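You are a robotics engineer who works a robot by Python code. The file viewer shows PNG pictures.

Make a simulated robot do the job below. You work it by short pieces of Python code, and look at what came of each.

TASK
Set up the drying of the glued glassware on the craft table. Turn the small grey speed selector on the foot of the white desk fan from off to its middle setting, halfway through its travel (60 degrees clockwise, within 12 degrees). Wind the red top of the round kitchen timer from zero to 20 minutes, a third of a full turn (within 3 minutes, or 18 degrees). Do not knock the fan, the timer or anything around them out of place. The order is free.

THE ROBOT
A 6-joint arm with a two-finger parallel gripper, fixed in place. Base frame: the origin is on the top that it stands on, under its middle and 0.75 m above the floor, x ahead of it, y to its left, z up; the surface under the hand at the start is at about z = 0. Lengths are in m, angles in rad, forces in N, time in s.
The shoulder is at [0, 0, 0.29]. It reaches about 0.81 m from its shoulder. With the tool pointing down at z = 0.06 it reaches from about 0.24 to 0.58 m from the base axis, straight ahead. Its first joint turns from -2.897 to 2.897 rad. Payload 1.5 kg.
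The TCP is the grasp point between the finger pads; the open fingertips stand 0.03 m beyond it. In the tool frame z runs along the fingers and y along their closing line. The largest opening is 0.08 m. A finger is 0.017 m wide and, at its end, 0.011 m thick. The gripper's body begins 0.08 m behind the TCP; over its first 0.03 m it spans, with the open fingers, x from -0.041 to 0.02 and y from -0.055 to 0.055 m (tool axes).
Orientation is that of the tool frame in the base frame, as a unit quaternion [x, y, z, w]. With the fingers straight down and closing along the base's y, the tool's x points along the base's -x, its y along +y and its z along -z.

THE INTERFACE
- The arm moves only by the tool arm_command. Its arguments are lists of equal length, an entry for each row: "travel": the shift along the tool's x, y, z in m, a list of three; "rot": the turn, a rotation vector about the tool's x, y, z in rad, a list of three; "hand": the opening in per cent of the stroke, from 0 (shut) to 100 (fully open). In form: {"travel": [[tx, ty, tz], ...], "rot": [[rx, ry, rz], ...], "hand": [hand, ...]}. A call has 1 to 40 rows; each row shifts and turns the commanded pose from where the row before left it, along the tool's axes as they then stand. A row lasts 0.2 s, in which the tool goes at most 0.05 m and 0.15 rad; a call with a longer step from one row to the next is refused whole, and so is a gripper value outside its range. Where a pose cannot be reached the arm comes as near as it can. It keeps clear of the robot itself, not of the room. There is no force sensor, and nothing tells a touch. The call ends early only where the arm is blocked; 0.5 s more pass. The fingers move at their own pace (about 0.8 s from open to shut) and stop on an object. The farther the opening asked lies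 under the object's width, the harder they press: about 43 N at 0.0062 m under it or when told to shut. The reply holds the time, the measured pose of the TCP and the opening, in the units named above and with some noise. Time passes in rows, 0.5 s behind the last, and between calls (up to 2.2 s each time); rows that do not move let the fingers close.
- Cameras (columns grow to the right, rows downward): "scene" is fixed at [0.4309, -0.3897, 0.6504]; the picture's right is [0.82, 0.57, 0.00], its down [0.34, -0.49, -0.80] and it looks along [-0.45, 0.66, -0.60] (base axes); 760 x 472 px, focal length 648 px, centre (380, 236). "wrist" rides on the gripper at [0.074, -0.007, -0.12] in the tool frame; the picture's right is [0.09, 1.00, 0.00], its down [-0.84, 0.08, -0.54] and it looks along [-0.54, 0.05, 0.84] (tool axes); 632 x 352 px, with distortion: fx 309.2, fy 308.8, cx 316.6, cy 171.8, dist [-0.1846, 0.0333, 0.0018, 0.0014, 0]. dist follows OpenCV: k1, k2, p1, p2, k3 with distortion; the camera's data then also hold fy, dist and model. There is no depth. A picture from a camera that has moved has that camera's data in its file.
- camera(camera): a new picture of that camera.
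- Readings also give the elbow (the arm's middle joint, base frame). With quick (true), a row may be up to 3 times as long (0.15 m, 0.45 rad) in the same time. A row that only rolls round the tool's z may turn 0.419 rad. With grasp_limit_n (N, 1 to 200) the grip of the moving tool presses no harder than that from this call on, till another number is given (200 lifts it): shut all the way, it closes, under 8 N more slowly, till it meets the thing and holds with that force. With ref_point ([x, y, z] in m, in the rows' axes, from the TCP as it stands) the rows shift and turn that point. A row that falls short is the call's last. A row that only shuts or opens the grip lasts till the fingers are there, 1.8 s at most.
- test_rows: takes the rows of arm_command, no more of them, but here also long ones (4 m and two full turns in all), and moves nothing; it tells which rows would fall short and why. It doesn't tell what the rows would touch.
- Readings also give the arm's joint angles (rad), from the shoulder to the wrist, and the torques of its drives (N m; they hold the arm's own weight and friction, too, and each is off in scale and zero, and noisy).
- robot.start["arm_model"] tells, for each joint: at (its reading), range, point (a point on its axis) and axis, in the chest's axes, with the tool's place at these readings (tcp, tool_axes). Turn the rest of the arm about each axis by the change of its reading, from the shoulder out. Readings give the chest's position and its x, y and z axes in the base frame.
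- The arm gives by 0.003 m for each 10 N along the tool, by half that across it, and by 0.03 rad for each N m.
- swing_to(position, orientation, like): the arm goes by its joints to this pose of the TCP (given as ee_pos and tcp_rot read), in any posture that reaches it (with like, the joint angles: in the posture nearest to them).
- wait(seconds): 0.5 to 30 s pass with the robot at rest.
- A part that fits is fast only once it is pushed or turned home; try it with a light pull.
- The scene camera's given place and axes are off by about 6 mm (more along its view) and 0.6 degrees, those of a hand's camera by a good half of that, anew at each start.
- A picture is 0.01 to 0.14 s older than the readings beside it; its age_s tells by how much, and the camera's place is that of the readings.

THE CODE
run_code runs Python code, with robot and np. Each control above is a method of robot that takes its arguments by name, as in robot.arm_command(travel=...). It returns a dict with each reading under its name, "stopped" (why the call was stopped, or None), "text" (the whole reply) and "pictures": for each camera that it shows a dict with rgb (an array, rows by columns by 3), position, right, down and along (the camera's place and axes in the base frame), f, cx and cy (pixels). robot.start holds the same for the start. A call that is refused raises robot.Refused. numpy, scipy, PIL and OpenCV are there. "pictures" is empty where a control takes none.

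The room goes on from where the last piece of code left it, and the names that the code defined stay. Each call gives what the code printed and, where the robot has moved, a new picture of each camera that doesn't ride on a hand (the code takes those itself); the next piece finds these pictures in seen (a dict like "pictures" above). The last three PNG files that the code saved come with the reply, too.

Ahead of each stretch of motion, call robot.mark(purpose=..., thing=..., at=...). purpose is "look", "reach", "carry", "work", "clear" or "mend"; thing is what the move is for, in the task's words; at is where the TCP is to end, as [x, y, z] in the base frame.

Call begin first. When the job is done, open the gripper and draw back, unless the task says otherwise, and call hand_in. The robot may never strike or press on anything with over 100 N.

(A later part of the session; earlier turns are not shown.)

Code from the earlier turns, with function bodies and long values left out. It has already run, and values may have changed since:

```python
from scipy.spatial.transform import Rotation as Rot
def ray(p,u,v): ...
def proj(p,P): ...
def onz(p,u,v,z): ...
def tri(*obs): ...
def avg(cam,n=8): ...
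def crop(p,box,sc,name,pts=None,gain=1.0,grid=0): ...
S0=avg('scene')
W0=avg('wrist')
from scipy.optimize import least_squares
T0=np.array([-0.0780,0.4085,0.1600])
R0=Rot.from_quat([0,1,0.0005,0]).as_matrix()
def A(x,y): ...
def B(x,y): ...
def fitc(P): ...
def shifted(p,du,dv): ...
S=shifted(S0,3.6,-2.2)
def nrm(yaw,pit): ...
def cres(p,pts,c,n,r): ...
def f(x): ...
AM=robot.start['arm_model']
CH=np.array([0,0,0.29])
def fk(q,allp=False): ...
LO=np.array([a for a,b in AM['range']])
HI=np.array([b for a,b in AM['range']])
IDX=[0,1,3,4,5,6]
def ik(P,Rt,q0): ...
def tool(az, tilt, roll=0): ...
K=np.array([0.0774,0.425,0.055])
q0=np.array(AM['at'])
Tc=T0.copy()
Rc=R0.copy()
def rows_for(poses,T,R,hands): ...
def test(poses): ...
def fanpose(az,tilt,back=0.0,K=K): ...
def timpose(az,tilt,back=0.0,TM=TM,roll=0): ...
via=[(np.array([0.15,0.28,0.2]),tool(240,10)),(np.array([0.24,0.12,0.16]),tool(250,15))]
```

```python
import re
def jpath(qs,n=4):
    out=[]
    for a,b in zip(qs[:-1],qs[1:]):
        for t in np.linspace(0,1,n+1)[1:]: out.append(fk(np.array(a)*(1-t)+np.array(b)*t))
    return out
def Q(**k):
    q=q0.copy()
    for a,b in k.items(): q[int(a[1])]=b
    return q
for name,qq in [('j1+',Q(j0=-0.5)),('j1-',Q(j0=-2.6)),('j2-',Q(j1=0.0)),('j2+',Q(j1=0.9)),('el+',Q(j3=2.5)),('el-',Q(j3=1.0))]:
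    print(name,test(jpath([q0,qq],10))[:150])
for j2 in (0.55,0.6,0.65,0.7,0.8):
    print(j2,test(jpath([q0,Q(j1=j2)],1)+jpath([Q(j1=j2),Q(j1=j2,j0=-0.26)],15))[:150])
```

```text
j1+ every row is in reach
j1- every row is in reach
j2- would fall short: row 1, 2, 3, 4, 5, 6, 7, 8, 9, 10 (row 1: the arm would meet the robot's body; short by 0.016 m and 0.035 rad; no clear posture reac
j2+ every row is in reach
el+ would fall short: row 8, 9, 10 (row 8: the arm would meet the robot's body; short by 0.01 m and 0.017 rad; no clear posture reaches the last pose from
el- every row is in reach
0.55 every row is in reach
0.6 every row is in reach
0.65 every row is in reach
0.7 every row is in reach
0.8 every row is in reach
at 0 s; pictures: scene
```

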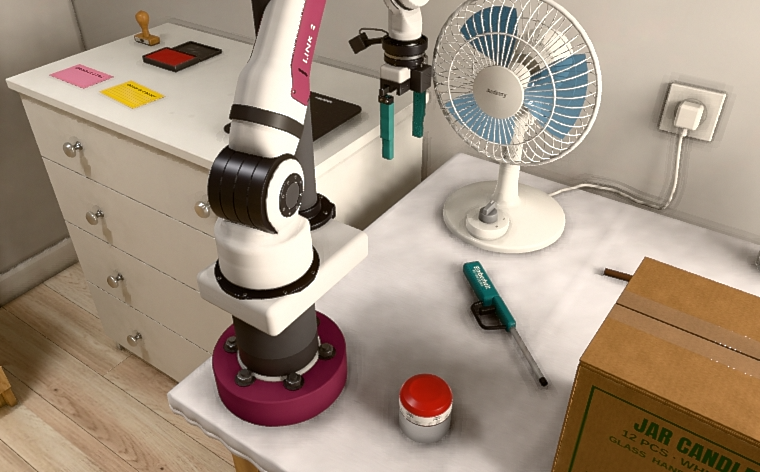

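```python
def firstbad(t):
    m=re.search(r'row (\d+)',t);return int(m.group(1)) if 'fall short' in t else None
for j1 in (-2.3,-2.0,-1.85,-1.76,-1.6,-1.4,-1.2,-0.9,-0.5,0.0):
    a=Q(j0=j1,j1=0.55);b=Q(j0=j1,j1=0.05)
    t=test(jpath([q0,a],8)+jpath([a,b],20));fb=firstbad(t)
    print(j1,None if fb is None else round(0.55-(fb-8)*0.025,3),t[t.find('('):][:60])
```

```text
-2.3 0.475 (row 11: the arm would meet the robot's body; short by 0.007
-2.0 0.5 (row 10: the arm would meet the robot's body; short by 0.007
-1.85 0.5 (row 10: the arm would meet the robot's body; short by 0.007
-1.76 0.5 (row 10: the arm would meet the robot's body; short by 0.005
-1.6 0.475 (row 11: the arm would meet the robot's body; short by 0.007
-1.4 0.4 (row 14: the arm would meet the robot's body; short by 0.008
-1.2 None h
-0.9 None h
-0.5 None h
0.0 None h
at 0 s; pictures: scene
```

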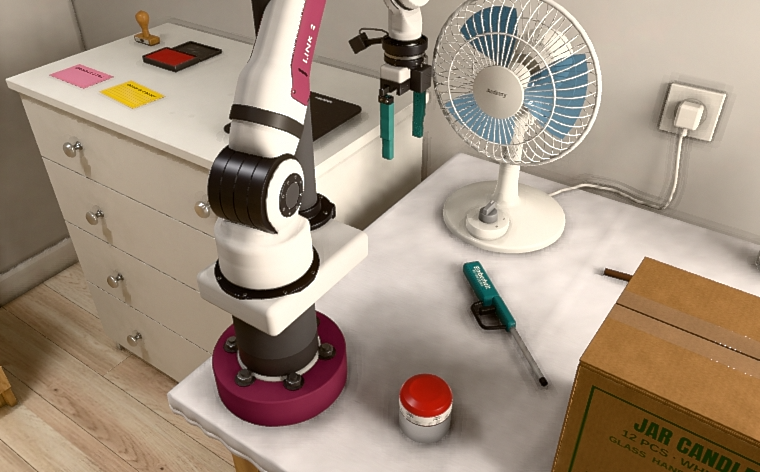

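```python
def boxpts(x,y,z,n=4):
    g=np.meshgrid(*[np.linspace(a,b,n) for a,b in (x,y,z)]);return np.stack([a.ravel() for a in g],1)
def cyl(r,z0,z1):
    return np.array([[r*np.cos(a),r*np.sin(a),z] for a in np.linspace(0,6.28,16,endpoint=False) for z in np.linspace(z0,z1,5)])
def handpts(op):
    h=op/2
    fing=np.vstack([boxpts((-.0085,.0085),(s*h,s*(h+.011)),(0,.03)) for s in(-1,1)]+[boxpts((-.011,.011),(s*h,s*(h+.016)),(-.08,0),6) for s in(-1,1)])
    body=boxpts((-.041,.02),(-.055,.055),(-.11,-.08),5)
    cam=boxpts((.055,.1),(-.027,.013),(-.155,-.108))
    return dict(fing=fing,body=body,cam=cam,wrist=np.vstack([cyl(.038,-.2,-.11),cyl(.05,-.27,-.2)]))
def d_cage(P):
    rr=np.hypot(P[:,0]-0.079,P[:,2]-0.265)-0.134;yy=np.abs(P[:,1]-0.449)-0.044
    return np.where((rr>0)&(yy>0),np.hypot(rr,yy),np.maximum(rr,yy))
def d_box(P):
    lo=np.array([0.333,0.03,0]);hi=np.array([0.62,0.35,0.21]);d=np.maximum(lo-P,P-hi)
    return np.where((d>0).any(1),np.linalg.norm(np.maximum(d,0),axis=1),d.max(1))
def clear(P,Rt,op=0.05,fn=d_cage):
    return {k:round(float(fn(v@Rt.T+P).min()),3) for k,v in handpts(op).items()}
print('cam px',proj(S,T0+R0@np.array([.074,-.007,-.12])),proj(S,T0+R0@np.array([.1,-.007,-.13])),proj(S,T0+R0@np.array([.08,-.007,-.155])))
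def fanpose(az,tilt,back=0.0,K=np.array([0.0774,0.425,0.0465])):
    Rt=tool(az,tilt,0);return K-Rt[:,2]*(0.025+back),Rt
for tilt in (45,50,55,60):
    q=np.array([-0.9,0.85,0,2.1,1.0,1.09,0.0])
    for a,b in ((150,0.05),(150,0),(140,0.05),(140,0),(120,0),(90,0),(80,0),(80,0.03),(85,0.03)):
        P,Rt=fanpose(a,tilt,b);q,e=ik(P,Rt,q);print(tilt,a,b,q.round(2),round(e,4),clear(P,Rt))
crop(S0,(220,0,380,250),4,'a.png',grid=20,gain=1.5)
```

```text
cam px [[362.39717283  49.00791523]] [[348.82491484  39.34923313]] [[358.76008947  25.92644259]]
45 150 0.05 [-0.88  0.8   0.    1.77  0.65  1.18  0.36] 0.0 {'fing': 0.01, 'body': 0.004, 'cam': -0.002, 'wrist': 0.013}
45 150 0 [-0.97  0.88  0.    1.77  0.79  1.08  0.33] 0.0 {'fing': 0.019, 'body': 0.003, 'cam': -0.02, 'wrist': -0.004}
45 140 0.05 [-0.88  0.73  0.    1.94  0.87  1.04  0.35] 0.0 {'fing': 0.014, 'body': 0.009, 'cam': 0.008, 'wrist': 0.031}
45 140 0 [-0.97  0.83  0.    1.92  1.03  0.96  0.29] 0.0 {'fing': 0.018, 'body': 0.006, 'cam': -0.015, 'wrist': 0.009}
45 120 0 [-1.02  0.75  0.    2.17  1.63  0.81  0.1 ] 0.0 {'fing': 0.025, 'body': 0.016, 'cam': -0.006, 'wrist': 0.033}
45 90 0 [-1.27  0.69  0.    2.39  2.6   0.86 -0.2 ] 0.0 {'fing': 0.036, 'body': 0.04, 'cam': 0.003, 'wrist': 0.049}
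45 80 0 [-1.37  0.69  0.    2.41  2.86  0.88 -0.21] 0.0031 {'fing': 0.034, 'body': 0.032, 'cam': -0.002, 'wrist': 0.047}
45 80 0.03 [-1.37  0.59  0.    2.51  2.86  0.87 -0.21] 0.0031 {'fing': 0.035, 'body': 0.051, 'cam': 0.019, 'wrist': 0.068}
45 85 0.03 [-1.31  0.59  0.    2.5   2.74  0.86 -0.21] 0.0 {'fing': 0.036, 'body': 0.056, 'cam': 0.022, 'wrist': 0.069}
50 150 0.05 [-0.84  0.85  0.    1.75  0.66  1.27  0.25] 0.0 {'fing': 0.022, 'body': 0.016, 'cam': 0.007, 'wrist': 0.021}
50 150 0 [-0.93  0.93  0.    1.75  0.81  1.18  0.23] 0.0 {'fing': 0.027, 'body': 0.014, 'cam': -0.012, 'wrist': 0.007}
50 140 0.05 [-0.83  0.78  0.    1.93  0.9   1.13  0.22] 0.0 {'fing': 0.025, 'body': 0.021, 'cam': 0.019, 'wrist': 0.039}
50 140 0 [-0.93  0.88  0.    1.91  1.05  1.06  0.18] 0.0 {'fing': 0.026, 'body': 0.017, 'cam': -0.006, 'wrist': 0.015}
50 120 0 [-0.98  0.8   0.    2.18  1.64  0.94 -0.04] 0.0 {'fing': 0.034, 'body': 0.026, 'cam': 0.006, 'wrist': 0.041}
50 90 0 [-1.25  0.75  0.    2.43  2.54  1.07 -0.3 ] 0.0 {'fing': 0.042, 'body': 0.048, 'cam': 0.018, 'wrist': 0.059}
50 80 0 [-1.39  0.75  0.    2.45  2.84  1.09 -0.3 ] 0.0 {'fing': 0.041, 'body': 0.041, 'cam': 0.012, 'wrist': 0.057}
50 80 0.03 [-1.38  0.66  0.    2.55  2.83  1.11 -0.3 ] 0.0 {'fing': 0.041, 'body': 0.06, 'cam': 0.035, 'wrist': 0.08}
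50 85 0.03 [-1.3   0.66  0.    2.55  2.67  1.1  -0.31] 0.0 {'fing': 0.042, 'body': 0.065, 'cam': 0.038, 'wrist': 0.082}
55 150 0.05 [-0.81  0.92  0.    1.72  0.67  1.36  0.16] 0.0 {'fing': 0.033, 'body': 0.029, 'cam': 0.015, 'wrist': 0.035}
55 150 0 [-0.9   0.98  0.    1.73  0.81  1.27  0.14] 0.0 {'fing': 0.035, 'body': 0.025, 'cam': -0.005, 'wrist': 0.014}
55 140 0.05 [-0.79  0.84  0.    1.91  0.9   1.22  0.11] 0.0 {'fing': 0.035, 'body': 0.035, 'cam': 0.03, 'wrist': 0.05}
55 140 0 [-0.9   0.93  0.    1.89  1.06  1.16  0.07] 0.0 {'fing': 0.035, 'body': 0.026, 'cam': 0.003, 'wrist': 0.025}
55 120 0 [-0.94  0.85  0.    2.18  1.63  1.08 -0.16] 0.0 {'fing': 0.041, 'body': 0.035, 'cam': 0.018, 'wrist': 0.049}
55 90 0 [-1.23  0.83  0.    2.45  2.47  1.28 -0.41] 0.0 {'fing': 0.049, 'body': 0.055, 'cam': 0.032, 'wrist': 0.069}
55 80 0 [-1.39  0.83  0.    2.47  2.76  1.32 -0.37] 0.0 {'fing': 0.047, 'body': 0.05, 'cam': 0.026, 'wrist': 0.067}
55 80 0.03 [-1.38  0.76  0.    2.57  2.75  1.34 -0.38] 0.0041 {'fing': 0.047, 'body': 0.069, 'cam': 0.05, 'wrist': 0.091}
55 85 0.03 [-1.28  0.76  0.    2.57  2.58  1.34 -0.41] 0.0021 {'fing': 0.048, 'body': 0.074, 'cam': 0.054, 'wrist': 0.093}
60 150 0.05 [-0.77  0.98  0.    1.68  0.67  1.46  0.07] 0.0 {'fing': 0.044, 'body': 0.042, 'cam': 0.023, 'wrist': 0.047}
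60 150 0 [-0.87  1.04  0.    1.69  0.81  1.37  0.05] 0.0 {'fing': 0.044, 'body': 0.035, 'cam': 0.001, 'wrist': 0.024}
60 140 0.05 [-0.75  0.91  0.    1.89  0.9   1.32  0.01] 0.0 {'fing': 0.045, 'body': 0.048, 'cam': 0.04, 'wrist': 0.062}
60 140 0 [-0.87  0.98  0.    1.87  1.05  1.26 -0.02] 0.0 {'fing': 0.045, 'body': 0.036, 'cam': 0.012, 'wrist': 0.035}
60 120 0 [-0.91  0.91  0.    2.17  1.59  1.21 -0.27] 0.0 {'fing': 0.049, 'body': 0.044, 'cam': 0.03, 'wrist': 0.058}
60 90 0 [-1.21  0.91  0.    2.46  2.39  1.49 -0.51] 0.0 {'fing': 0.054, 'body': 0.063, 'cam': 0.045, 'wrist': 0.078}
60 80 0 [-1.38  0.91  0.    2.48  2.68  1.54 -0.46] 0.0 {'fing': 0.053, 'body': 0.059, 'cam': 0.04, 'wrist': 0.075}
60 80 0.03 [-1.38  0.87  0.    2.57  2.65  1.6  -0.48] 0.0072 {'fing': 0.053, 'body': 0.078, 'cam': 0.065, 'wrist': 0.101}
60 85 0.03 [-1.27  0.87  0.    2.57  2.47  1.59 -0.53] 0.005 {'fing': 0.054, 'body': 0.083, 'cam': 0.068, 'wrist': 0.103}
at 0 s; pictures: a.png
```

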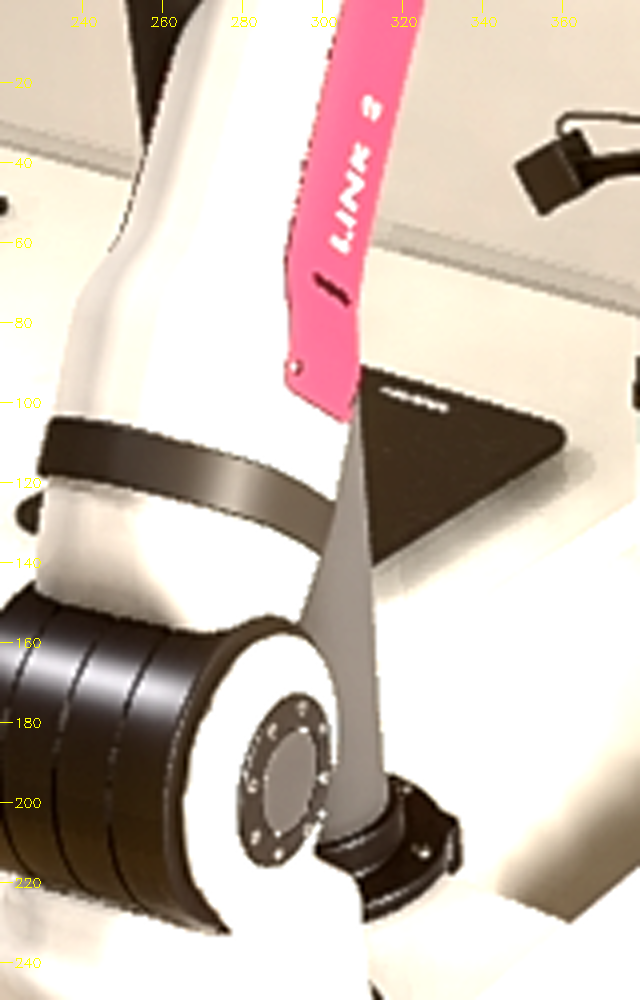

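```python
th=np.linspace(0,2*np.pi,200)
def ringpts(c,r): return np.stack([c[0]+r*np.cos(th),np.full_like(th,c[1]),c[2]+r*np.sin(th)],1)
def circ(c,r,z,n=60):
    t=np.linspace(0,2*np.pi,n);return np.stack([c[0]+r*np.cos(t),c[1]+r*np.sin(t),np.full_like(t,z)],1)
rp=ringpts([0.079,0.449,0.265],0.1306);rp=rp[rp[:,2]<0.16]
kn=np.vstack([circ([0.0774,0.425],0.0147,0.0375),circ([0.0774,0.425],0.0147,0.051),circ([0.0774,0.425],0.034,0.0375,100)])
crop(W0,(280,185,420,300),8,'a.png',pts=np.vstack([proj(W0,rp),proj(W0,kn)]),grid=10,gain=1.1)
crop(S,(460,190,520,245),16,'b.png',pts=proj(S,kn),grid=10)
blk=boxpts((-.041,-.02),(-.015,.015),(-.11,-.08),2)@R0.T+T0
crop(S,(370,40,460,120),10,'c.png',pts=np.vstack([proj(S,blk),proj(S,ringpts([0.079,0.449,0.265],0.1306))]),grid=10,gain=1.6)
```

```text
at 0 s; pictures: a.png, b.png, c.png
```

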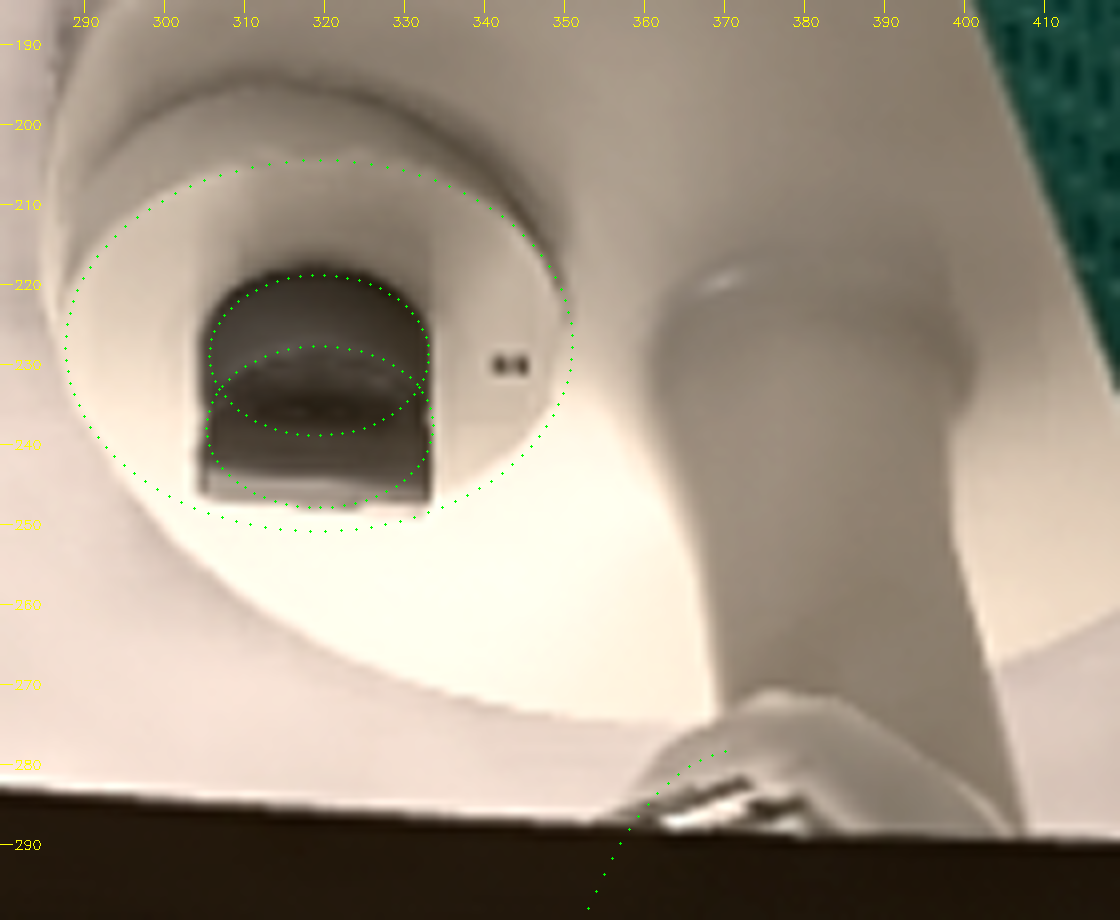

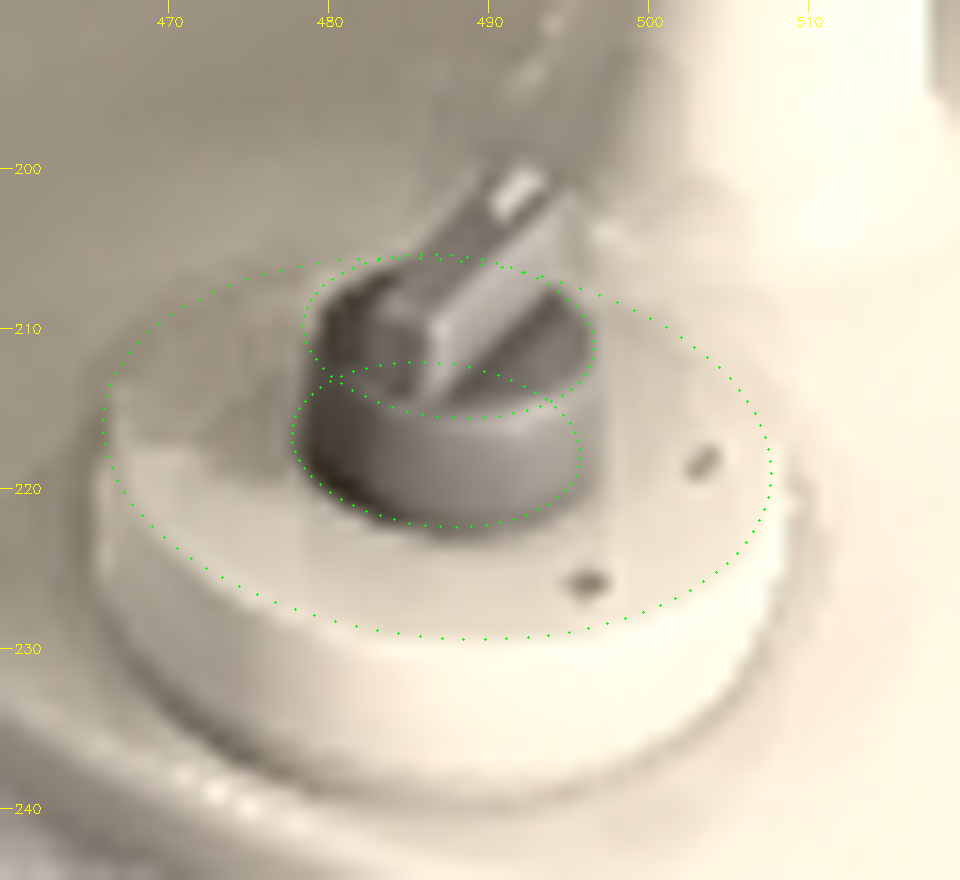

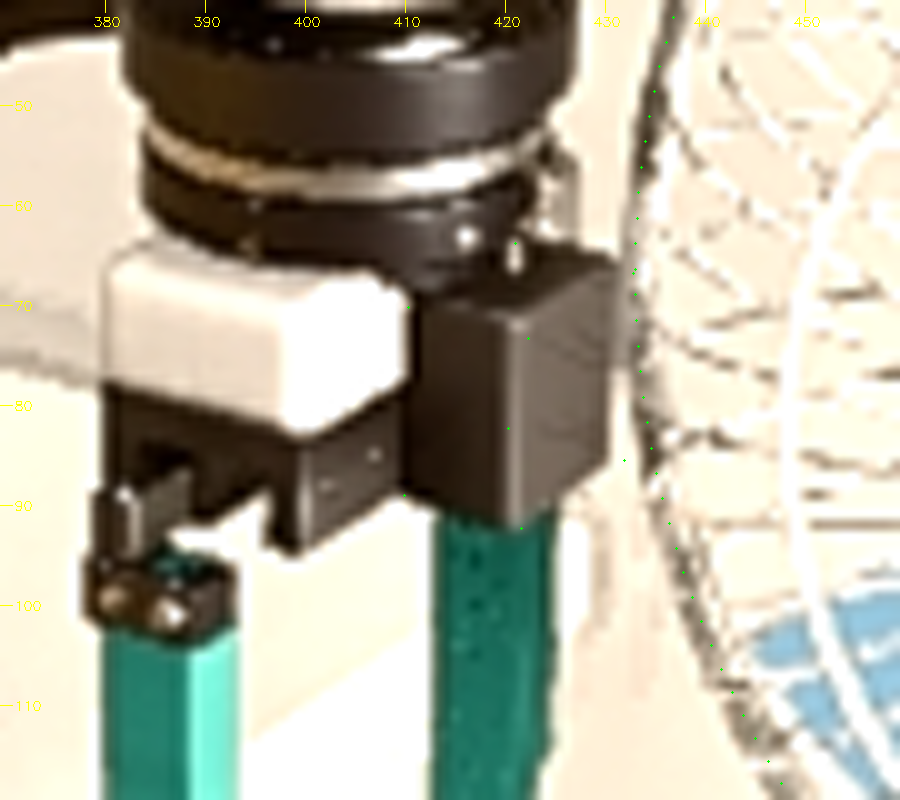

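```python
print('box foot corner',onz(W0,92,300.5,0.0))
from scipy.interpolate import CubicSpline
from scipy.optimize import minimize
PROF=np.array([(0,0.044),(0.085,0.039),(0.118,0.029),(0.134,0.008),(0.134,0)])
def d_lens(P):
    q=np.stack([np.hypot(P[:,0]-0.079,P[:,2]-0.265),np.abs(P[:,1]-0.449)],1);best=np.full(len(q),9.);ins=np.ones(len(q),bool)
    for a,b in zip(PROF[:-1],PROF[1:]):
        e=b-a;t=np.clip((q-a)@e/(e@e),0,1);best=np.minimum(best,np.linalg.norm(q-a-t[:,None]*e,axis=1))
        ins&=((q-a)@np.array([-e[1],e[0]])<0)
    return np.where(ins,-best,best)
def handpts(op):
    h=op/2
    fing=np.vstack([boxpts((-.0085,.0085),(s*h,s*(h+.011)),(0,.03),3) for s in(-1,1)]+[boxpts((-.011,.011),(s*h,s*(h+.016)),(-.08,0),4) for s in(-1,1)])
    body=np.vstack([boxpts((-.02,.02),(-.055,.055),(-.11,-.08),4),boxpts((-.041,-.02),(-.016,.016),(-.115,-.08),3)])
    cam=boxpts((.055,.1),(-.027,.013),(-.155,-.108))
    return dict(fing=fing,body=body,cam=cam,wrist=np.vstack([cyl(.034,-.2,-.11),cyl(.045,-.27,-.2)]))
def d_foot(P):
    d1=np.maximum(np.hypot(P[:,0]-.0776,P[:,1]-.425)-.015,P[:,2]-.063)
    d2=np.maximum(np.hypot(P[:,0]-.078,P[:,1]-.49)-.108,P[:,2]-.037)
    return np.minimum(np.minimum(d1,d2),P[:,2]-0.03)
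KG=np.array([0.0776,0.425,0.0465])
def fanpose(az,tilt=62,back=0.0,K=KG):
    Rt=tool(az,tilt,0);return K-Rt[:,2]*(0.025+back),Rt
PRE=fanpose(138,62,0.04)
qpre,e=ik(*PRE,np.array([-0.8,0.9,0,1.9,0.9,1.3,0.0]));print(qpre.round(2),e)
def bez(cs,t):
    cs=[np.array(c,float) for c in cs]
    while len(cs)>1: cs=[a*(1-t)+b*t for a,b in zip(cs[:-1],cs[1:])]
    return cs[0]
def report(qs,op=0.07,fns=(d_lens,d_box,d_foot)):
    for q in qs:
        P,Rt=fk(q);H=np.vstack(list(handpts(op).values()))@Rt.T+P
        print(q[IDX].round(2),P.round(3),'tilt',round(np.degrees(np.arccos(-Rt[2,2]))),[round(float(f(H).min()),3) for f in fns])
c1=np.array([-1.72,0.52,0,2.45,-0.1,0.75,1.2]);c2=np.array([-0.85,0.55,0,2.3,0.8,0.95,0.2])
report([bez([q0,c1,c2,qpre],t) for t in np.linspace(0,1,17)])
for a in (138,123,108,93,78,75):
    P,Rt=fanpose(a);q,e=ik(P,Rt,q if a!=138 else qpre);print(a,q.round(2),round(e,4),clear(P,Rt,0.03,d_lens),clear(P,Rt,0.03,d_cage)['cam'])
```

```text
box foot corner [0.34836685 0.02949017 0.        ]
[-0.76  0.94  0.    1.91  0.97  1.33 -0.05] 2.816879759297854e-09
[-1.76  0.53  1.71 -0.28  1.06  1.48] [-0.078  0.408  0.16 ] tilt 0 [-0.004, 0.374, 0.093]
[-1.74  0.53  1.84 -0.24  1.01  1.42] [-0.069  0.369  0.132] tilt 5 [0.003, 0.36, 0.061]
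[-1.71  0.53  1.95 -0.18  0.97  1.34] [-0.059  0.333  0.111] tilt 10 [0.013, 0.347, 0.044]
[-1.66  0.53  2.04 -0.11  0.94  1.25] [-0.049  0.302  0.097] tilt 14 [0.017, 0.331, 0.027]
[-1.6   0.53  2.11 -0.03  0.92  1.16] [-0.041  0.277  0.088] tilt 18 [0.021, 0.308, 0.015]
[-1.53  0.54  2.16  0.05  0.91  1.05] [-0.035  0.259  0.082] tilt 22 [0.027, 0.284, 0.008]
[-1.45  0.55  2.2   0.15  0.91  0.94] [-0.03   0.247  0.078] tilt 25 [0.037, 0.258, 0.004]
[-1.37  0.57  2.22  0.25  0.92  0.82] [-0.026  0.243  0.077] tilt 29 [0.048, 0.228, 0.003]
[-1.28  0.58  2.23  0.35  0.94  0.7 ] [-0.021  0.247  0.077] tilt 32 [0.059, 0.198, 0.004]
[-1.19  0.61  2.23  0.45  0.96  0.58] [-0.013  0.257  0.077] tilt 35 [0.072, 0.168, 0.006]
[-1.1   0.64  2.21  0.55  1.    0.47] [-0.001  0.272  0.079] tilt 39 [0.078, 0.139, 0.009]
[-1.02  0.67  2.19  0.64  1.04  0.36] [0.015 0.291 0.08 ] tilt 42 [0.073, 0.111, 0.013]
[-0.95  0.71  2.15  0.73  1.08  0.25] [0.035 0.311 0.081] tilt 46 [0.067, 0.085, 0.018]
[-0.88  0.76  2.1   0.81  1.14  0.16] [0.058 0.332 0.082] tilt 50 [0.06, 0.059, 0.015]
[-0.83  0.81  2.04  0.88  1.2   0.07] [0.081 0.352 0.082] tilt 54 [0.055, 0.035, 0.006]
[-0.78  0.87  1.98  0.93  1.26  0.  ] [0.103 0.37  0.081] tilt 58 [0.051, 0.017, 0.011]
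[-0.76  0.94  1.91  0.97  1.33 -0.05] [0.12  0.387 0.077] tilt 62 [0.048, 0.002, 0.018]
138 [-0.85  1.    0.    1.89  1.09  1.29 -0.07] 0.0 {'fing': 0.06, 'body': 0.055, 'cam': 0.023, 'wrist': 0.065} 0.018
123 [-0.88  0.95  0.    2.12  1.49  1.25 -0.27] 0.0 {'fing': 0.065, 'body': 0.068, 'cam': 0.037, 'wrist': 0.08} 0.032
108 [-0.97  0.93  0.    2.31  1.89  1.35 -0.47] 0.0 {'fing': 0.069, 'body': 0.077, 'cam': 0.047, 'wrist': 0.091} 0.043
93 [-1.16  0.94  0.    2.44  2.27  1.54 -0.56] 0.0 {'fing': 0.071, 'body': 0.085, 'cam': 0.054, 'wrist': 0.096} 0.05
78 [-1.42  0.95  0.    2.48  2.71  1.63 -0.47] 0.0 {'fing': 0.07, 'body': 0.082, 'cam': 0.048, 'wrist': 0.095} 0.043
75 [-1.47  0.95  0.    2.47  2.81  1.62 -0.44] 0.0 {'fing': 0.07, 'body': 0.08, 'cam': 0.046, 'wrist': 0.093} 0.041
at 0 s; pictures: none, as the robot has not moved
```

```python
def d_box(P):
    lo=np.array([0.342,0.02,0]);hi=np.array([0.62,0.26,0.225]);d=np.maximum(lo-P,P-hi)
    return np.where((d>0).any(1),np.linalg.norm(np.maximum(d,0),axis=1),d.max(1))
PRE=fanpose(129,62,0.04)
qpre,e=ik(*PRE,qpre);print(qpre.round(2),e)
HP=np.vstack(list(handpts(0.07).values()))
def full(x):
    q=np.zeros(7);q[IDX]=x;return q
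TS=np.linspace(0,1,19)
def cost(x):
    cs=[q0]+[full(c) for c in x.reshape(-1,6)]+[qpre]
    qs=np.array([bez(cs,t) for t in TS]);out=[];Ps=[]
    for t,q in zip(TS,qs):
        P,Rt=fk(q);H=HP@Rt.T+P;Ps.append(P)
        out+=[30*max(0,min(0.035,-0.004+0.3*t)-d_lens(H).min()),30*max(0,0.04-d_box(H).min()),30*max(0,min(0.03,0.015+0.15*(1-t))-d_foot(H).min()),
              5*max(0,q[3]-2.4),10*max(0,min(0.57,0.527+0.3*t)-q[1])*(q[0]<-1.25),10*max(0,q0[0]-q[0]),3*max(0,0.5-q[5])]
    return np.r_[out,np.diff(qs,axis=0).ravel()*0.5,np.diff(Ps,axis=0).ravel()*4]
x0=np.r_[np.array([-1.74,0.52,2.3,-0.1,0.6,1.3]),np.array([-1.3,0.5,2.3,0.5,0.9,0.8]),np.array([-0.85,0.6,2.2,1.0,1.1,0.1])]
r=least_squares(cost,x0,max_nfev=40)
cs=[q0]+[full(c) for c in r.x.reshape(-1,6)]+[qpre]
report([bez(cs,t) for t in TS])
```

```text
[-0.76  0.9   0.    2.08  1.21  1.27 -0.16] 2.5928443154807902e-11
[-1.76  0.53  1.71 -0.28  1.06  1.48] [-0.078  0.408  0.16 ] tilt 0 [-0.004, 0.374, 0.093]
[-1.76  0.54  1.85  0.07  0.89  1.31] [-0.121  0.377  0.125] tilt 12 [0.018, 0.385, 0.062]
[-1.77  0.56  1.96  0.33  0.77  1.16] [-0.143  0.359  0.107] tilt 18 [0.026, 0.375, 0.044]
[-1.76  0.56  2.03  0.53  0.7   1.03] [-0.152  0.349  0.096] tilt 22 [0.031, 0.363, 0.034]
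[-1.75  0.57  2.07  0.66  0.67  0.91] [-0.154  0.344  0.091] tilt 24 [0.037, 0.352, 0.029]
[-1.72  0.57  2.1   0.75  0.67  0.79] [-0.15   0.341  0.089] tilt 26 [0.039, 0.339, 0.028]
[-1.68  0.57  2.12  0.81  0.7   0.68] [-0.143  0.34   0.09 ] tilt 28 [0.037, 0.322, 0.029]
[-1.62  0.57  2.14  0.84  0.75  0.57] [-0.132  0.339  0.093] tilt 31 [0.035, 0.302, 0.033]
[-1.55  0.57  2.15  0.86  0.81  0.47] [-0.119  0.338  0.097] tilt 34 [0.035, 0.276, 0.038]
[-1.46  0.57  2.17  0.87  0.89  0.37] [-0.102  0.337  0.103] tilt 38 [0.037, 0.247, 0.044]
[-1.36  0.58  2.18  0.87  0.97  0.28] [-0.082  0.336  0.109] tilt 42 [0.035, 0.214, 0.05]
[-1.25  0.59  2.2   0.89  1.05  0.19] [-0.06   0.336  0.115] tilt 47 [0.035, 0.181, 0.058]
[-1.14  0.61  2.22  0.91  1.13  0.11] [-0.037  0.336  0.121] tilt 51 [0.038, 0.148, 0.058]
[-1.03  0.63  2.23  0.94  1.2   0.03] [-0.011  0.338  0.125] tilt 55 [0.044, 0.118, 0.061]
[-0.93  0.66  2.24  0.98  1.26 -0.04] [0.016 0.341 0.127] tilt 59 [0.038, 0.092, 0.047]
[-0.84  0.7   2.24  1.03  1.3  -0.1 ] [0.044 0.345 0.124] tilt 62 [0.035, 0.07, 0.038]
[-0.78  0.76  2.22  1.08  1.32 -0.14] [0.072 0.352 0.115] tilt 63 [0.038, 0.053, 0.03]
[-0.74  0.82  2.17  1.15  1.31 -0.16] [0.097 0.362 0.1  ] tilt 63 [0.048, 0.04, 0.022]
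[-0.76  0.9   2.08  1.21  1.27 -0.16] [0.114 0.38  0.077] tilt 62 [0.059, 0.032, 0.018]
at 0 s; pictures: none, as the robot has not moved
```

```python
def cost(x):
    cs=[q0]+[full(c) for c in x.reshape(-1,6)]+[qpre]
    qs=np.array([bez(cs,t) for t in TS]);out=[];Ps=[]
    for t,q in zip(TS,qs):
        P,Rt=fk(q);H=HP@Rt.T+P;Ps.append(P)
        out+=[60*max(0,min(0.03,-0.004+0.2*t)-d_lens(H).min()),30*max(0,0.032-d_box(H).min()),60*max(0,min(0.028,0.015+0.12*(1-t))-d_foot(H).min()),
              5*max(0,q[3]-2.4),20*max(0,min(0.56,0.527+0.2*t)-q[1])*(q[0]<-1.25),20*max(0,q0[0]-q[0]),3*max(0,0.5-q[5])]
    return np.r_[out,np.diff(qs,axis=0).ravel()*0.4,np.diff(Ps,axis=0).ravel()*12]
r=least_squares(cost,r.x,max_nfev=50)
cs=[q0]+[full(c) for c in r.x.reshape(-1,6)]+[qpre]
report([bez(cs,t) for t in TS])
def resample(fn,step=0.03,ang=0.11,ease=True):
    ts=np.linspace(0,1,201);ps=[fn(t) for t in ts]
    d=[max(np.linalg.norm(b[0]-a[0])/step,Rot.from_matrix(a[1].T@b[1]).magnitude()/ang) for a,b in zip(ps[:-1],ps[1:])]
    s=np.r_[0,np.cumsum(d)]
    n=int(np.ceil(s[-1]))+(2 if ease else 0)
    w=np.ones(n)
    if ease and n>=4: w[0]=w[-1]=0.35;w[1]=w[-2]=0.75
    u=np.cumsum(w)/w.sum()*s[-1]
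    return [fn(float(np.interp(x,s,ts))) for x in u]
path1=resample(lambda t:fk(bez(cs,t)))
path1[-1]=PRE
print(len(path1))
print(test(path1+[fanpose(138)]+[fanpose(a) for a in (128,118,108,98,88,78,75)]))
```

```text
[-1.76  0.53  1.71 -0.28  1.06  1.48] [-0.078  0.408  0.16 ] tilt 0 [-0.004, 0.374, 0.093]
[-1.75  0.54  1.86  0.05  0.88  1.33] [-0.112  0.381  0.126] tilt 11 [0.013, 0.379, 0.063]
[-1.73  0.55  1.96  0.31  0.75  1.2 ] [-0.126  0.366  0.107] tilt 17 [0.018, 0.364, 0.045]
[-1.71  0.55  2.03  0.5   0.67  1.08] [-0.129  0.358  0.096] tilt 20 [0.026, 0.348, 0.034]
[-1.68  0.56  2.08  0.63  0.64  0.96] [-0.125  0.353  0.09 ] tilt 23 [0.031, 0.333, 0.029]
[-1.65  0.56  2.12  0.72  0.64  0.84] [-0.117  0.35   0.087] tilt 24 [0.033, 0.317, 0.027]
[-1.6   0.56  2.14  0.78  0.66  0.73] [-0.108  0.348  0.088] tilt 27 [0.032, 0.298, 0.027]
[-1.53  0.56  2.15  0.82  0.71  0.62] [-0.096  0.346  0.09 ] tilt 29 [0.034, 0.277, 0.03]
[-1.46  0.56  2.16  0.84  0.78  0.51] [-0.083  0.344  0.094] tilt 32 [0.031, 0.251, 0.034]
[-1.38  0.57  2.18  0.85  0.86  0.4 ] [-0.068  0.342  0.099] tilt 36 [0.029, 0.224, 0.04]
[-1.28  0.58  2.19  0.87  0.94  0.3 ] [-0.052  0.34   0.105] tilt 40 [0.03, 0.194, 0.046]
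[-1.19  0.59  2.2   0.89  1.02  0.2 ] [-0.034  0.339  0.111] tilt 45 [0.033, 0.163, 0.047]
[-1.09  0.61  2.21  0.91  1.1   0.11] [-0.014  0.339  0.117] tilt 50 [0.037, 0.134, 0.054]
[-0.99  0.63  2.23  0.95  1.17  0.02] [0.007 0.34  0.121] tilt 54 [0.041, 0.108, 0.049]
[-0.9   0.67  2.23  0.99  1.23 -0.05] [0.031 0.343 0.123] tilt 58 [0.035, 0.085, 0.036]
[-0.83  0.71  2.22  1.04  1.27 -0.11] [0.055 0.348 0.12 ] tilt 60 [0.034, 0.065, 0.035]
[-0.77  0.76  2.2   1.1   1.29 -0.15] [0.079 0.355 0.112] tilt 62 [0.038, 0.051, 0.028]
[-0.75  0.82  2.16  1.15  1.29 -0.17] [0.099 0.365 0.098] tilt 63 [0.049, 0.039, 0.021]
[-0.76  0.9   2.08  1.21  1.27 -0.16] [0.114 0.38  0.077] tilt 62 [0.059, 0.032, 0.018]
18
every row is in reach
at 0 s; pictures: scene
```

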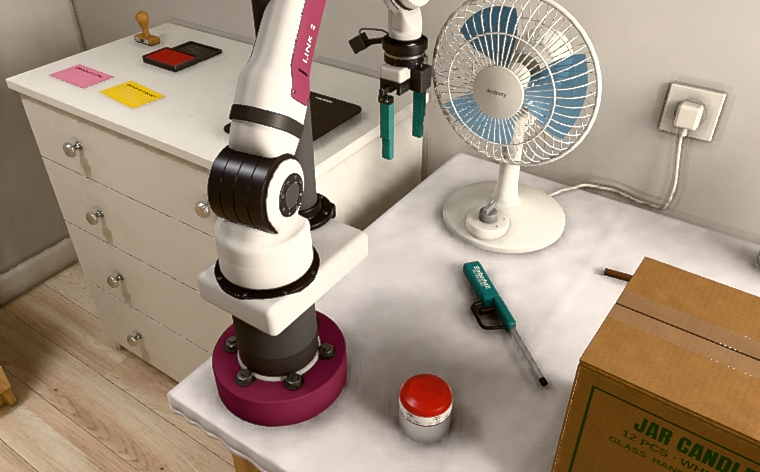

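```python
def go(poses,hands,**kw):
    global Tc,Rc,last
    if np.isscalar(hands): hands=[hands]*len(poses)
    r=robot.arm_command(**rows_for(poses,Tc,Rc,hands),**kw);last=r
    Tc,Rc=poses[-1][0].copy(),poses[-1][1].copy()
    Rm=Rot.from_quat(r['tcp_rot']).as_matrix()
    print(r['text']);print('stopped',r['stopped'],'pos err',(np.array(r['ee_pos'])-Tc).round(4),'rot err deg',np.degrees(Rot.from_matrix(Rm@Rc.T).as_rotvec()).round(2))
    return r
robot.mark(purpose='reach',thing='grey speed selector of the desk fan',at=PRE[0].round(3).tolist())
r=go(path1,np.linspace(100,66,len(path1)))
W1=avg('wrist');S1=shifted(avg('scene'),3.6,-2.2)
kn=np.vstack([circ([0.0776,0.425],0.015,0.037),circ([0.0776,0.425],0.015,0.051),circ([0.0776,0.425],0.034,0.037,100)])
crop(W1,(0,0,632,352),2,'a.png')
c=proj(W1,KG)[0].astype(int);print(c)
crop(W1,(c[0]-70,max(c[1]-60,0),c[0]+70,c[1]+60),8,'b.png',pts=proj(W1,kn),grid=10)
```

```text
time_s: 4.1
ee_pos: [0.1134, 0.3804, 0.0757]
tcp_rot: [0.368, 0.773, 0.223, -0.465]
opening: 0.0532
joint angles: [-0.759, 0.897, 0.0, 2.086, 1.213, 1.269, -0.175]
joint torques: [-0.31, -9.18, 0.02, -2.3, 0.1, 0.69, -0.12]
elbow: [0.184, 0.1735, 0.4508]
joints allow a turn about the tool's z of: [3.142, -2.793]
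chest position: [0.0002, -0.0009, 0.2912]
chest axes: [[1.0, 0.0, 0.0], [0.0, 1.0, 0.0], [0.0, 0.0, 1.0]]
stopped None pos err [-0.0003  0.     -0.0013] rot err deg [ 0.19 -0.03 -0.  ]
[318 111]
at 4 s; pictures: scene, a.png, b.png
```

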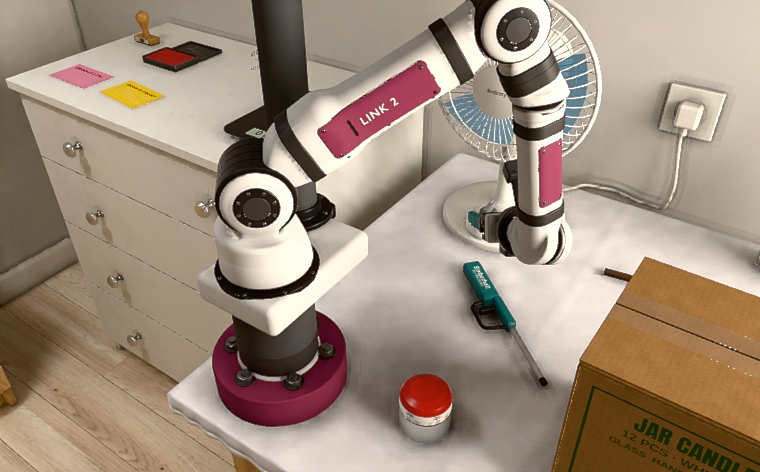

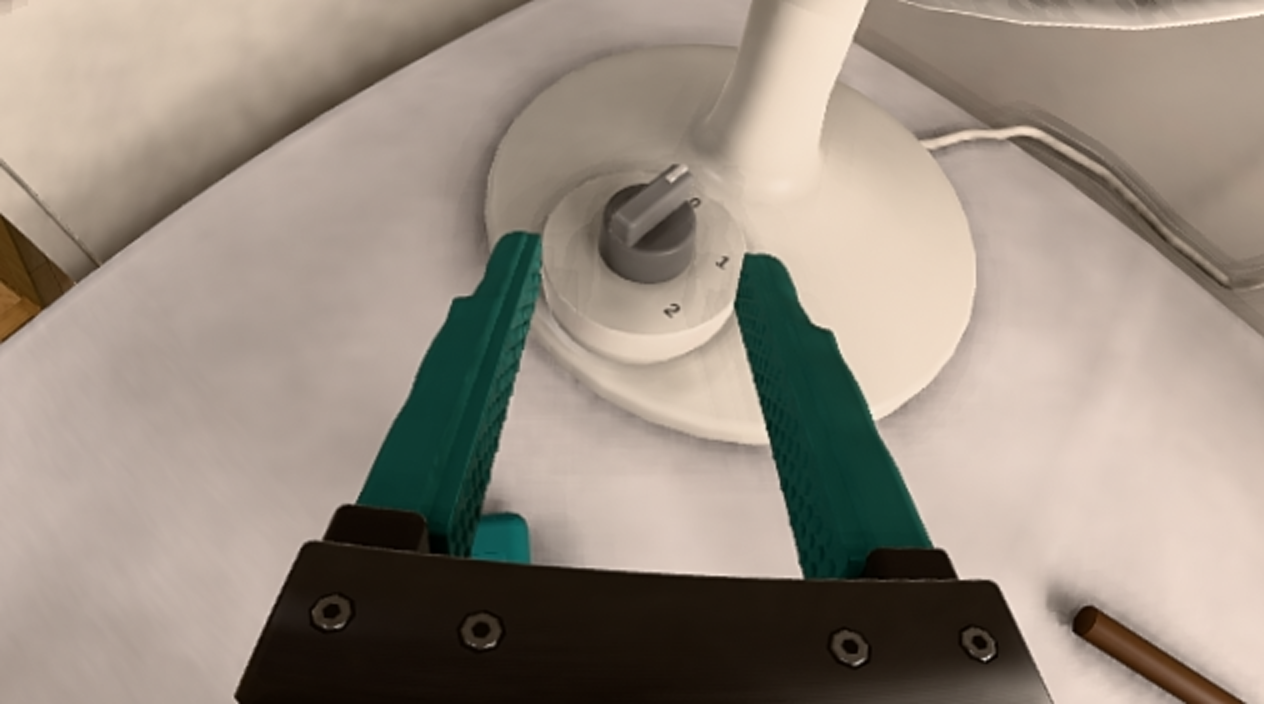

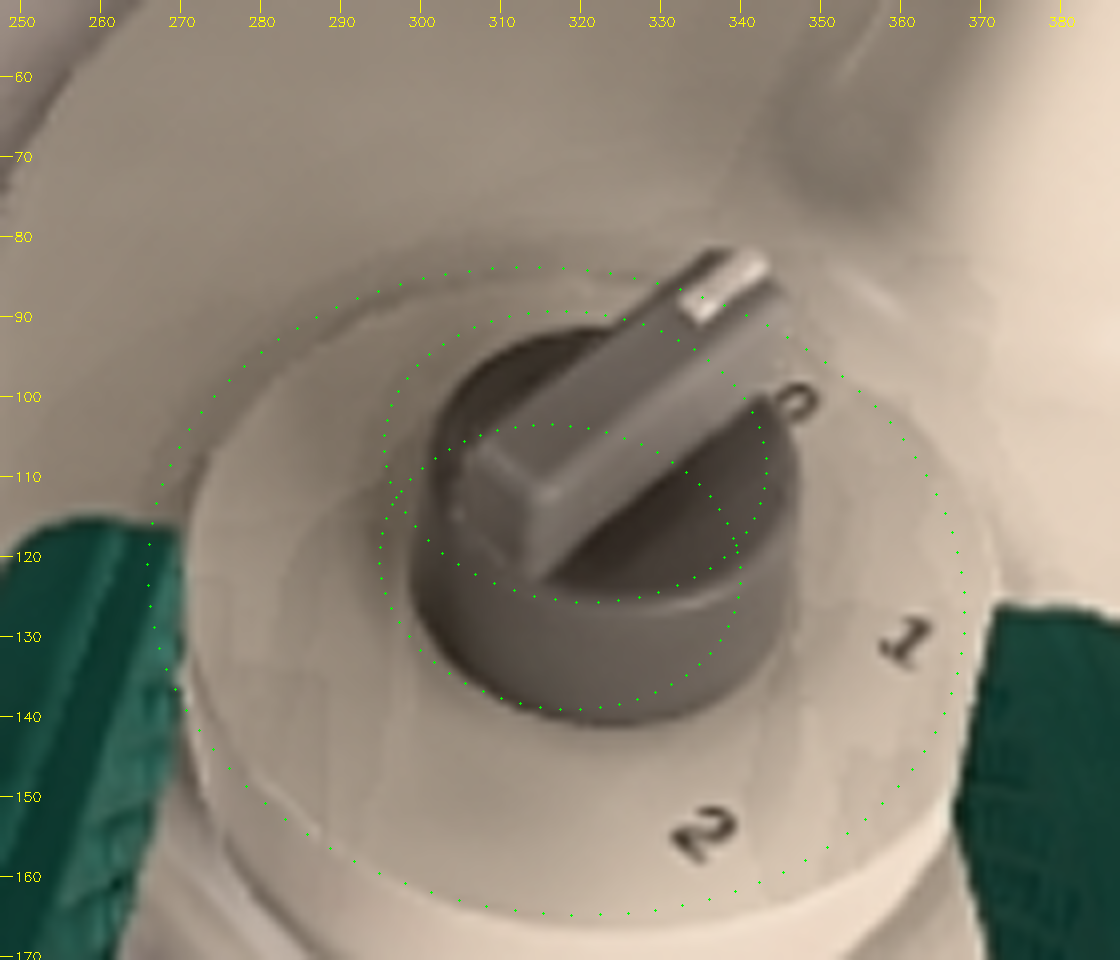

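```python
crop(W1,(240,105,400,170),8,'a.png',grid=5,gain=1.5)
crop(W0,(220,105,420,170),6,'b.png',grid=10,gain=1.5)
print(W1['position'],W1['right'],W1['down'],W1['along'])
```

```text
[0.1519 0.319  0.1979] [0.7474 0.659  0.0849] [ 0.6089 -0.6283 -0.4842] [-0.2657  0.4136 -0.8708]
at 4 s; pictures: a.png, b.png
```

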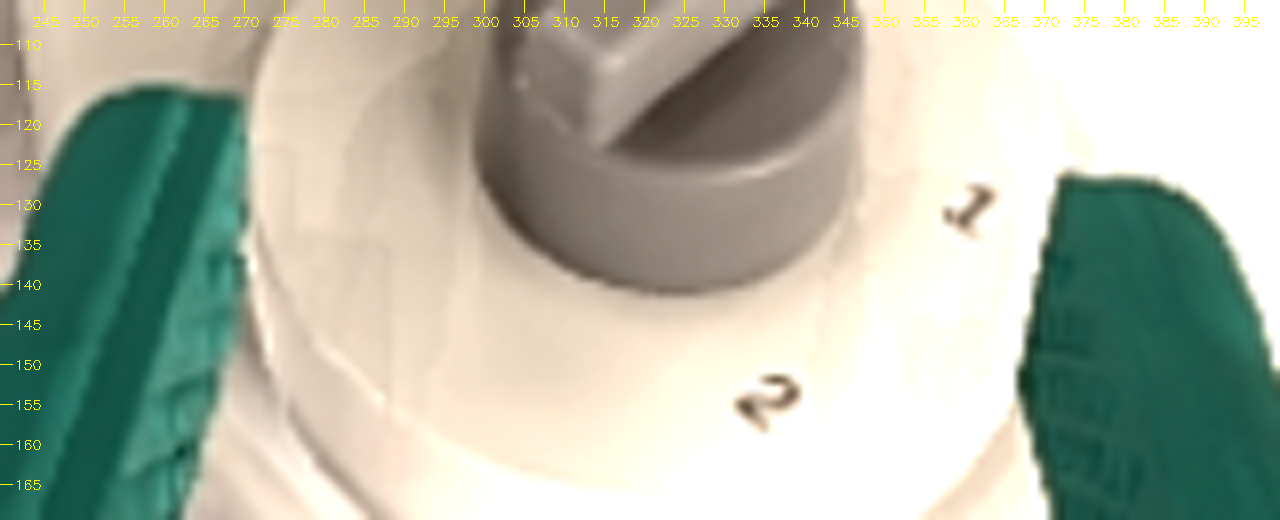

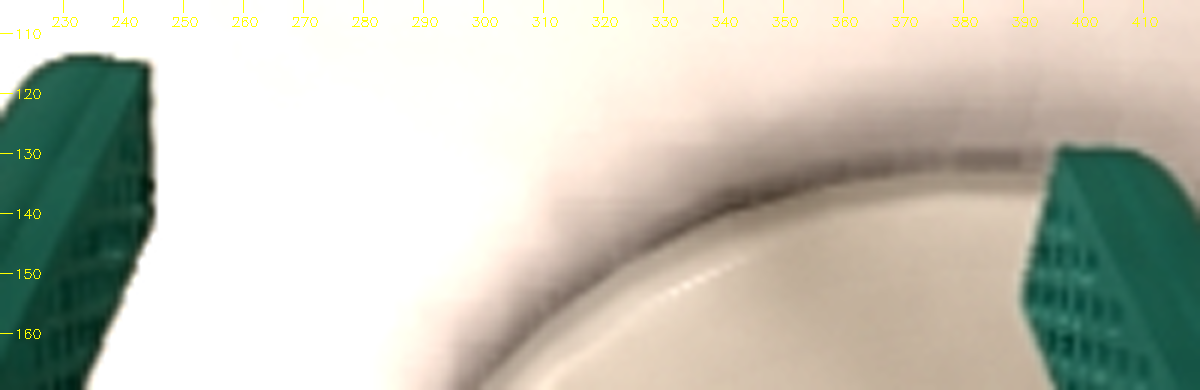

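```python
def adj(p,d):
    B=np.stack([p['right'],p['down'],p['along']],1);q=dict(p)
    q['position']=np.array(p['position'])+B@d[:3];B2=B@Rot.from_rotvec(d[3:]).as_matrix()
    q['right'],q['down'],q['along']=B2.T;return q
T1=np.array(last['ee_pos']);R1=Rot.from_quat(last['tcp_rot']).as_matrix()
T0m=np.array(robot.start['ee_pos']);R0m=Rot.from_quat(robot.start['tcp_rot']).as_matrix()
def b1(x,y): return (248+x/8-.5,51+y/8-.5)
def a0(x,y): return (280+x/8-.5,185+y/8-.5)
def s0(x,y): return (460+x/16-.5,190+y/16-.5)
def cdist(p,pts,c,z,r): return [(np.hypot(*(onz(p,*q,z)[:2]-c))-r) for q in pts]
def res(x,v=False):
    dw,ds=x[:6],x[6:12];c=x[12:14];zp,zc,zb,rk,rp,rm,L,yaw,yb,hw,ex=x[14:25]
    w0,w1,s=adj(W0,dw),adj(W1,dw),adj(S0,ds);o=[]
    o+=list(dw[:3]/0.003)+list(dw[3:]/0.005)+list(ds[:3]/0.006)+list(ds[3:]/0.009)+[(hw-0.0085)/0.0005,ex/0.0005]
    def pt(p,P,uv,sg): o.extend(((proj(p,P)[0]-uv)/sg).tolist())
    for p,T,R,op,obs in((w0,T0m,R0m,0.0803,{(1,-1):(244.5,114.8),(-1,-1):(245.2,141.5),(1,1):(395.7,128.5),(-1,1):(389.7,155.3)}),(w1,T1,R1,0.0532,{(1,-1):(270.0,116.6),(-1,-1):(269.6,143.5),(1,1):(372.0,126.0),(-1,1):(366.5,152.8)})):
        for (sx,sy),uv in obs.items(): pt(p,T+R@np.array([sx*hw,sy*(op/2+ex),0.03]),uv,1.0)
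    for (sx,y),uv in {(1,.04):(411.8,135),(-1,.04):(420,137.3),(-1,-.04):(393.5,157)}.items(): pt(s,T0m+R0m@np.array([sx*hw,y,0.03]),uv,1.0)
    def mk(k): a=yaw-np.radians(60*k);return [c[0]+rm*np.cos(a),c[1]+rm*np.sin(a),zp]
    pt(w1,mk(0),b1(796,402),.7);pt(w1,mk(1),b1(906,641),.7);pt(w1,mk(2),b1(704,832),.7);pt(w0,mk(0),(343.3,230.1),.7)
    pt(s,mk(1),s0(703,462),.5);pt(s,mk(2),s0(587,584),.5)
    e=np.array([np.cos(yb),np.sin(yb)])
    for sg,u1,u0,us in((-1,b1(515,468),(305,245),(484.5,208.5)),(1,b1(752,265),(333,246),(492.8,200.5))):
        P=[*(c+sg*L*e),zb];pt(w1,P,u1,1.2);pt(w0,P,u0,1.0);pt(s,P,us,0.8)
    o+=[d/0.0005 for d in cdist(w1,[b1(*q) for q in[(411,590),(440,655),(510,705),(610,727),(710,705),(775,650)]],c,zp,rk)]
    o+=[d/0.0005 for d in cdist(w1,[b1(*q) for q in[(430,470),(455,395),(520,345),(600,326),(798,470)]],c,zc,rk)]
    o+=[d/0.0006 for d in cdist(w1,[b1(*q) for q in[(186,600),(215,470),(300,825),(420,895),(600,928),(800,890),(930,790),(995,600),(930,460)]],c,zp,rp)]
    o+=[d/0.0008 for d in cdist(w0,[a0(*q) for q in[(203,345),(240,290),(320,267),(400,290),(430,340)]],c,zp,rk)]
    o+=[d/0.0008 for d in cdist(s,[s0(*q) for q in[(300,460),(360,512),(460,537),(560,512),(600,460)]],c,zp,rk)]
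    o+=[d/0.001 for d in cdist(s,[s0(*q) for q in[(118,440),(170,540),(300,615),(480,643),(650,615),(760,540)]],c,zp,rp)]
    for p in (s,):  # base disc axis at the origin (front lower edge of the robot's ring is symmetric)
        o+=[(zp-0.037)/0.01]
    return np.array(o)
x0=np.r_[np.zeros(12),0.079,0.426,0.037,0.051,0.0625,0.015,0.034,0.026,0.0145,np.pi/2,np.pi/2,0.0085,0]
r=least_squares(res,x0,x_scale=0.001);X=r.x
cov=np.linalg.inv(r.jac.T@r.jac)
print('rms',np.sqrt(np.mean(r.fun**2)),np.abs(r.fun).max())
print('dw',X[:6].round(4),'ds',X[6:12].round(4))
for n,a,b in zip('cx cy zp zc zb rk rp rm L yaw yb hw ex'.split(),X[12:],np.sqrt(np.diag(cov))[12:]): print(n,round(a,4),round(b,4))
DW,DS=X[:6],X[6:12]
```

```text
rms 0.6064136276730226 1.7005961969135501
dw [-0.0008 -0.0003  0.0004 -0.0062  0.0031 -0.0056] ds [-0.0007  0.0024 -0.0075 -0.0026 -0.0042  0.0018]
cx 0.0806 0.0004
cy 0.4258 0.0006
zp 0.0354 0.0007
zc 0.0485 0.0009
zb 0.0613 0.0009
rk 0.0153 0.0002
rp 0.0338 0.0003
rm 0.0264 0.0003
L 0.0143 0.0005
yaw 1.5745 0.0115
yb 1.5985 0.0309
hw 0.0083 0.0002
ex 0.0005 0.0003
at 4 s; pictures: none, as the robot has not moved
```

```python
KG=np.array([0.0805,0.4258,0.050])
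def fanpose(az,tilt=62,back=0.0):
    Rt=tool(az,tilt,0);return KG-Rt[:,2]*(0.022+back),Rt
def lerp(a,b,t): return a[0]*(1-t)+b[0]*t, a[1]@Rot.from_rotvec(t*Rot.from_matrix(a[1].T@b[1]).as_rotvec()).as_matrix()
G=fanpose(138)
p2=[lerp((Tc,Rc),G,t) for t in (0.15,0.42,0.7,0.9,1.0)]
print(clear(*G,0.05,d_lens),clear(*G,0.05,d_box),test(p2+[fanpose(a) for a in (128,118,108,98,88,78,75)]))
robot.mark(purpose='reach',thing='grey speed selector of the desk fan',at=G[0].round(3).tolist())
r=go(p2,[64,62,60,58,56])
def wr(): return adj(avg('wrist',6),DW)
def sc(): return adj(avg('scene',6),DS)
W2=wr()
C=X[12:14]
kn=np.vstack([circ(C,0.0153,0.0354),circ(C,0.0153,0.0485),circ(C,0.0338,0.0354,100)])
crop(W2,(0,0,632,352),2,'a.png')
crop(W2,(240,85,400,215),7,'b.png',pts=proj(W2,kn),grid=10,gain=1.2)
```

```text
{'fing': 0.058, 'body': 0.053, 'cam': 0.02, 'wrist': 0.063} {'fing': 0.21, 'body': 0.169, 'cam': 0.179, 'wrist': 0.038} every row is in reach
time_s: 5.7
ee_pos: [0.0943, 0.412, 0.0614]
tcp_rot: [0.306, 0.8, 0.183, -0.482]
opening: 0.0452
joint angles: [-0.857, 0.995, 0.0, 1.881, 1.086, 1.292, -0.058]
joint torques: [-0.29, -10.03, 0.17, -2.62, 0.17, 0.74, -0.12]
elbow: [0.176, 0.203, 0.4283]
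joints allow a turn about the tool's z of: [2.967, -2.967]
chest position: [0.0002, -0.0009, 0.2912]
chest axes: [[1.0, 0.0, 0.0], [0.0, 1.0, 0.0], [0.0, 0.0, 1.0]]
stopped None pos err [-0.0006 -0.0008  0.0011] rot err deg [-0.03  0.15  0.21]
at 6 s; pictures: scene, a.png, b.png
```

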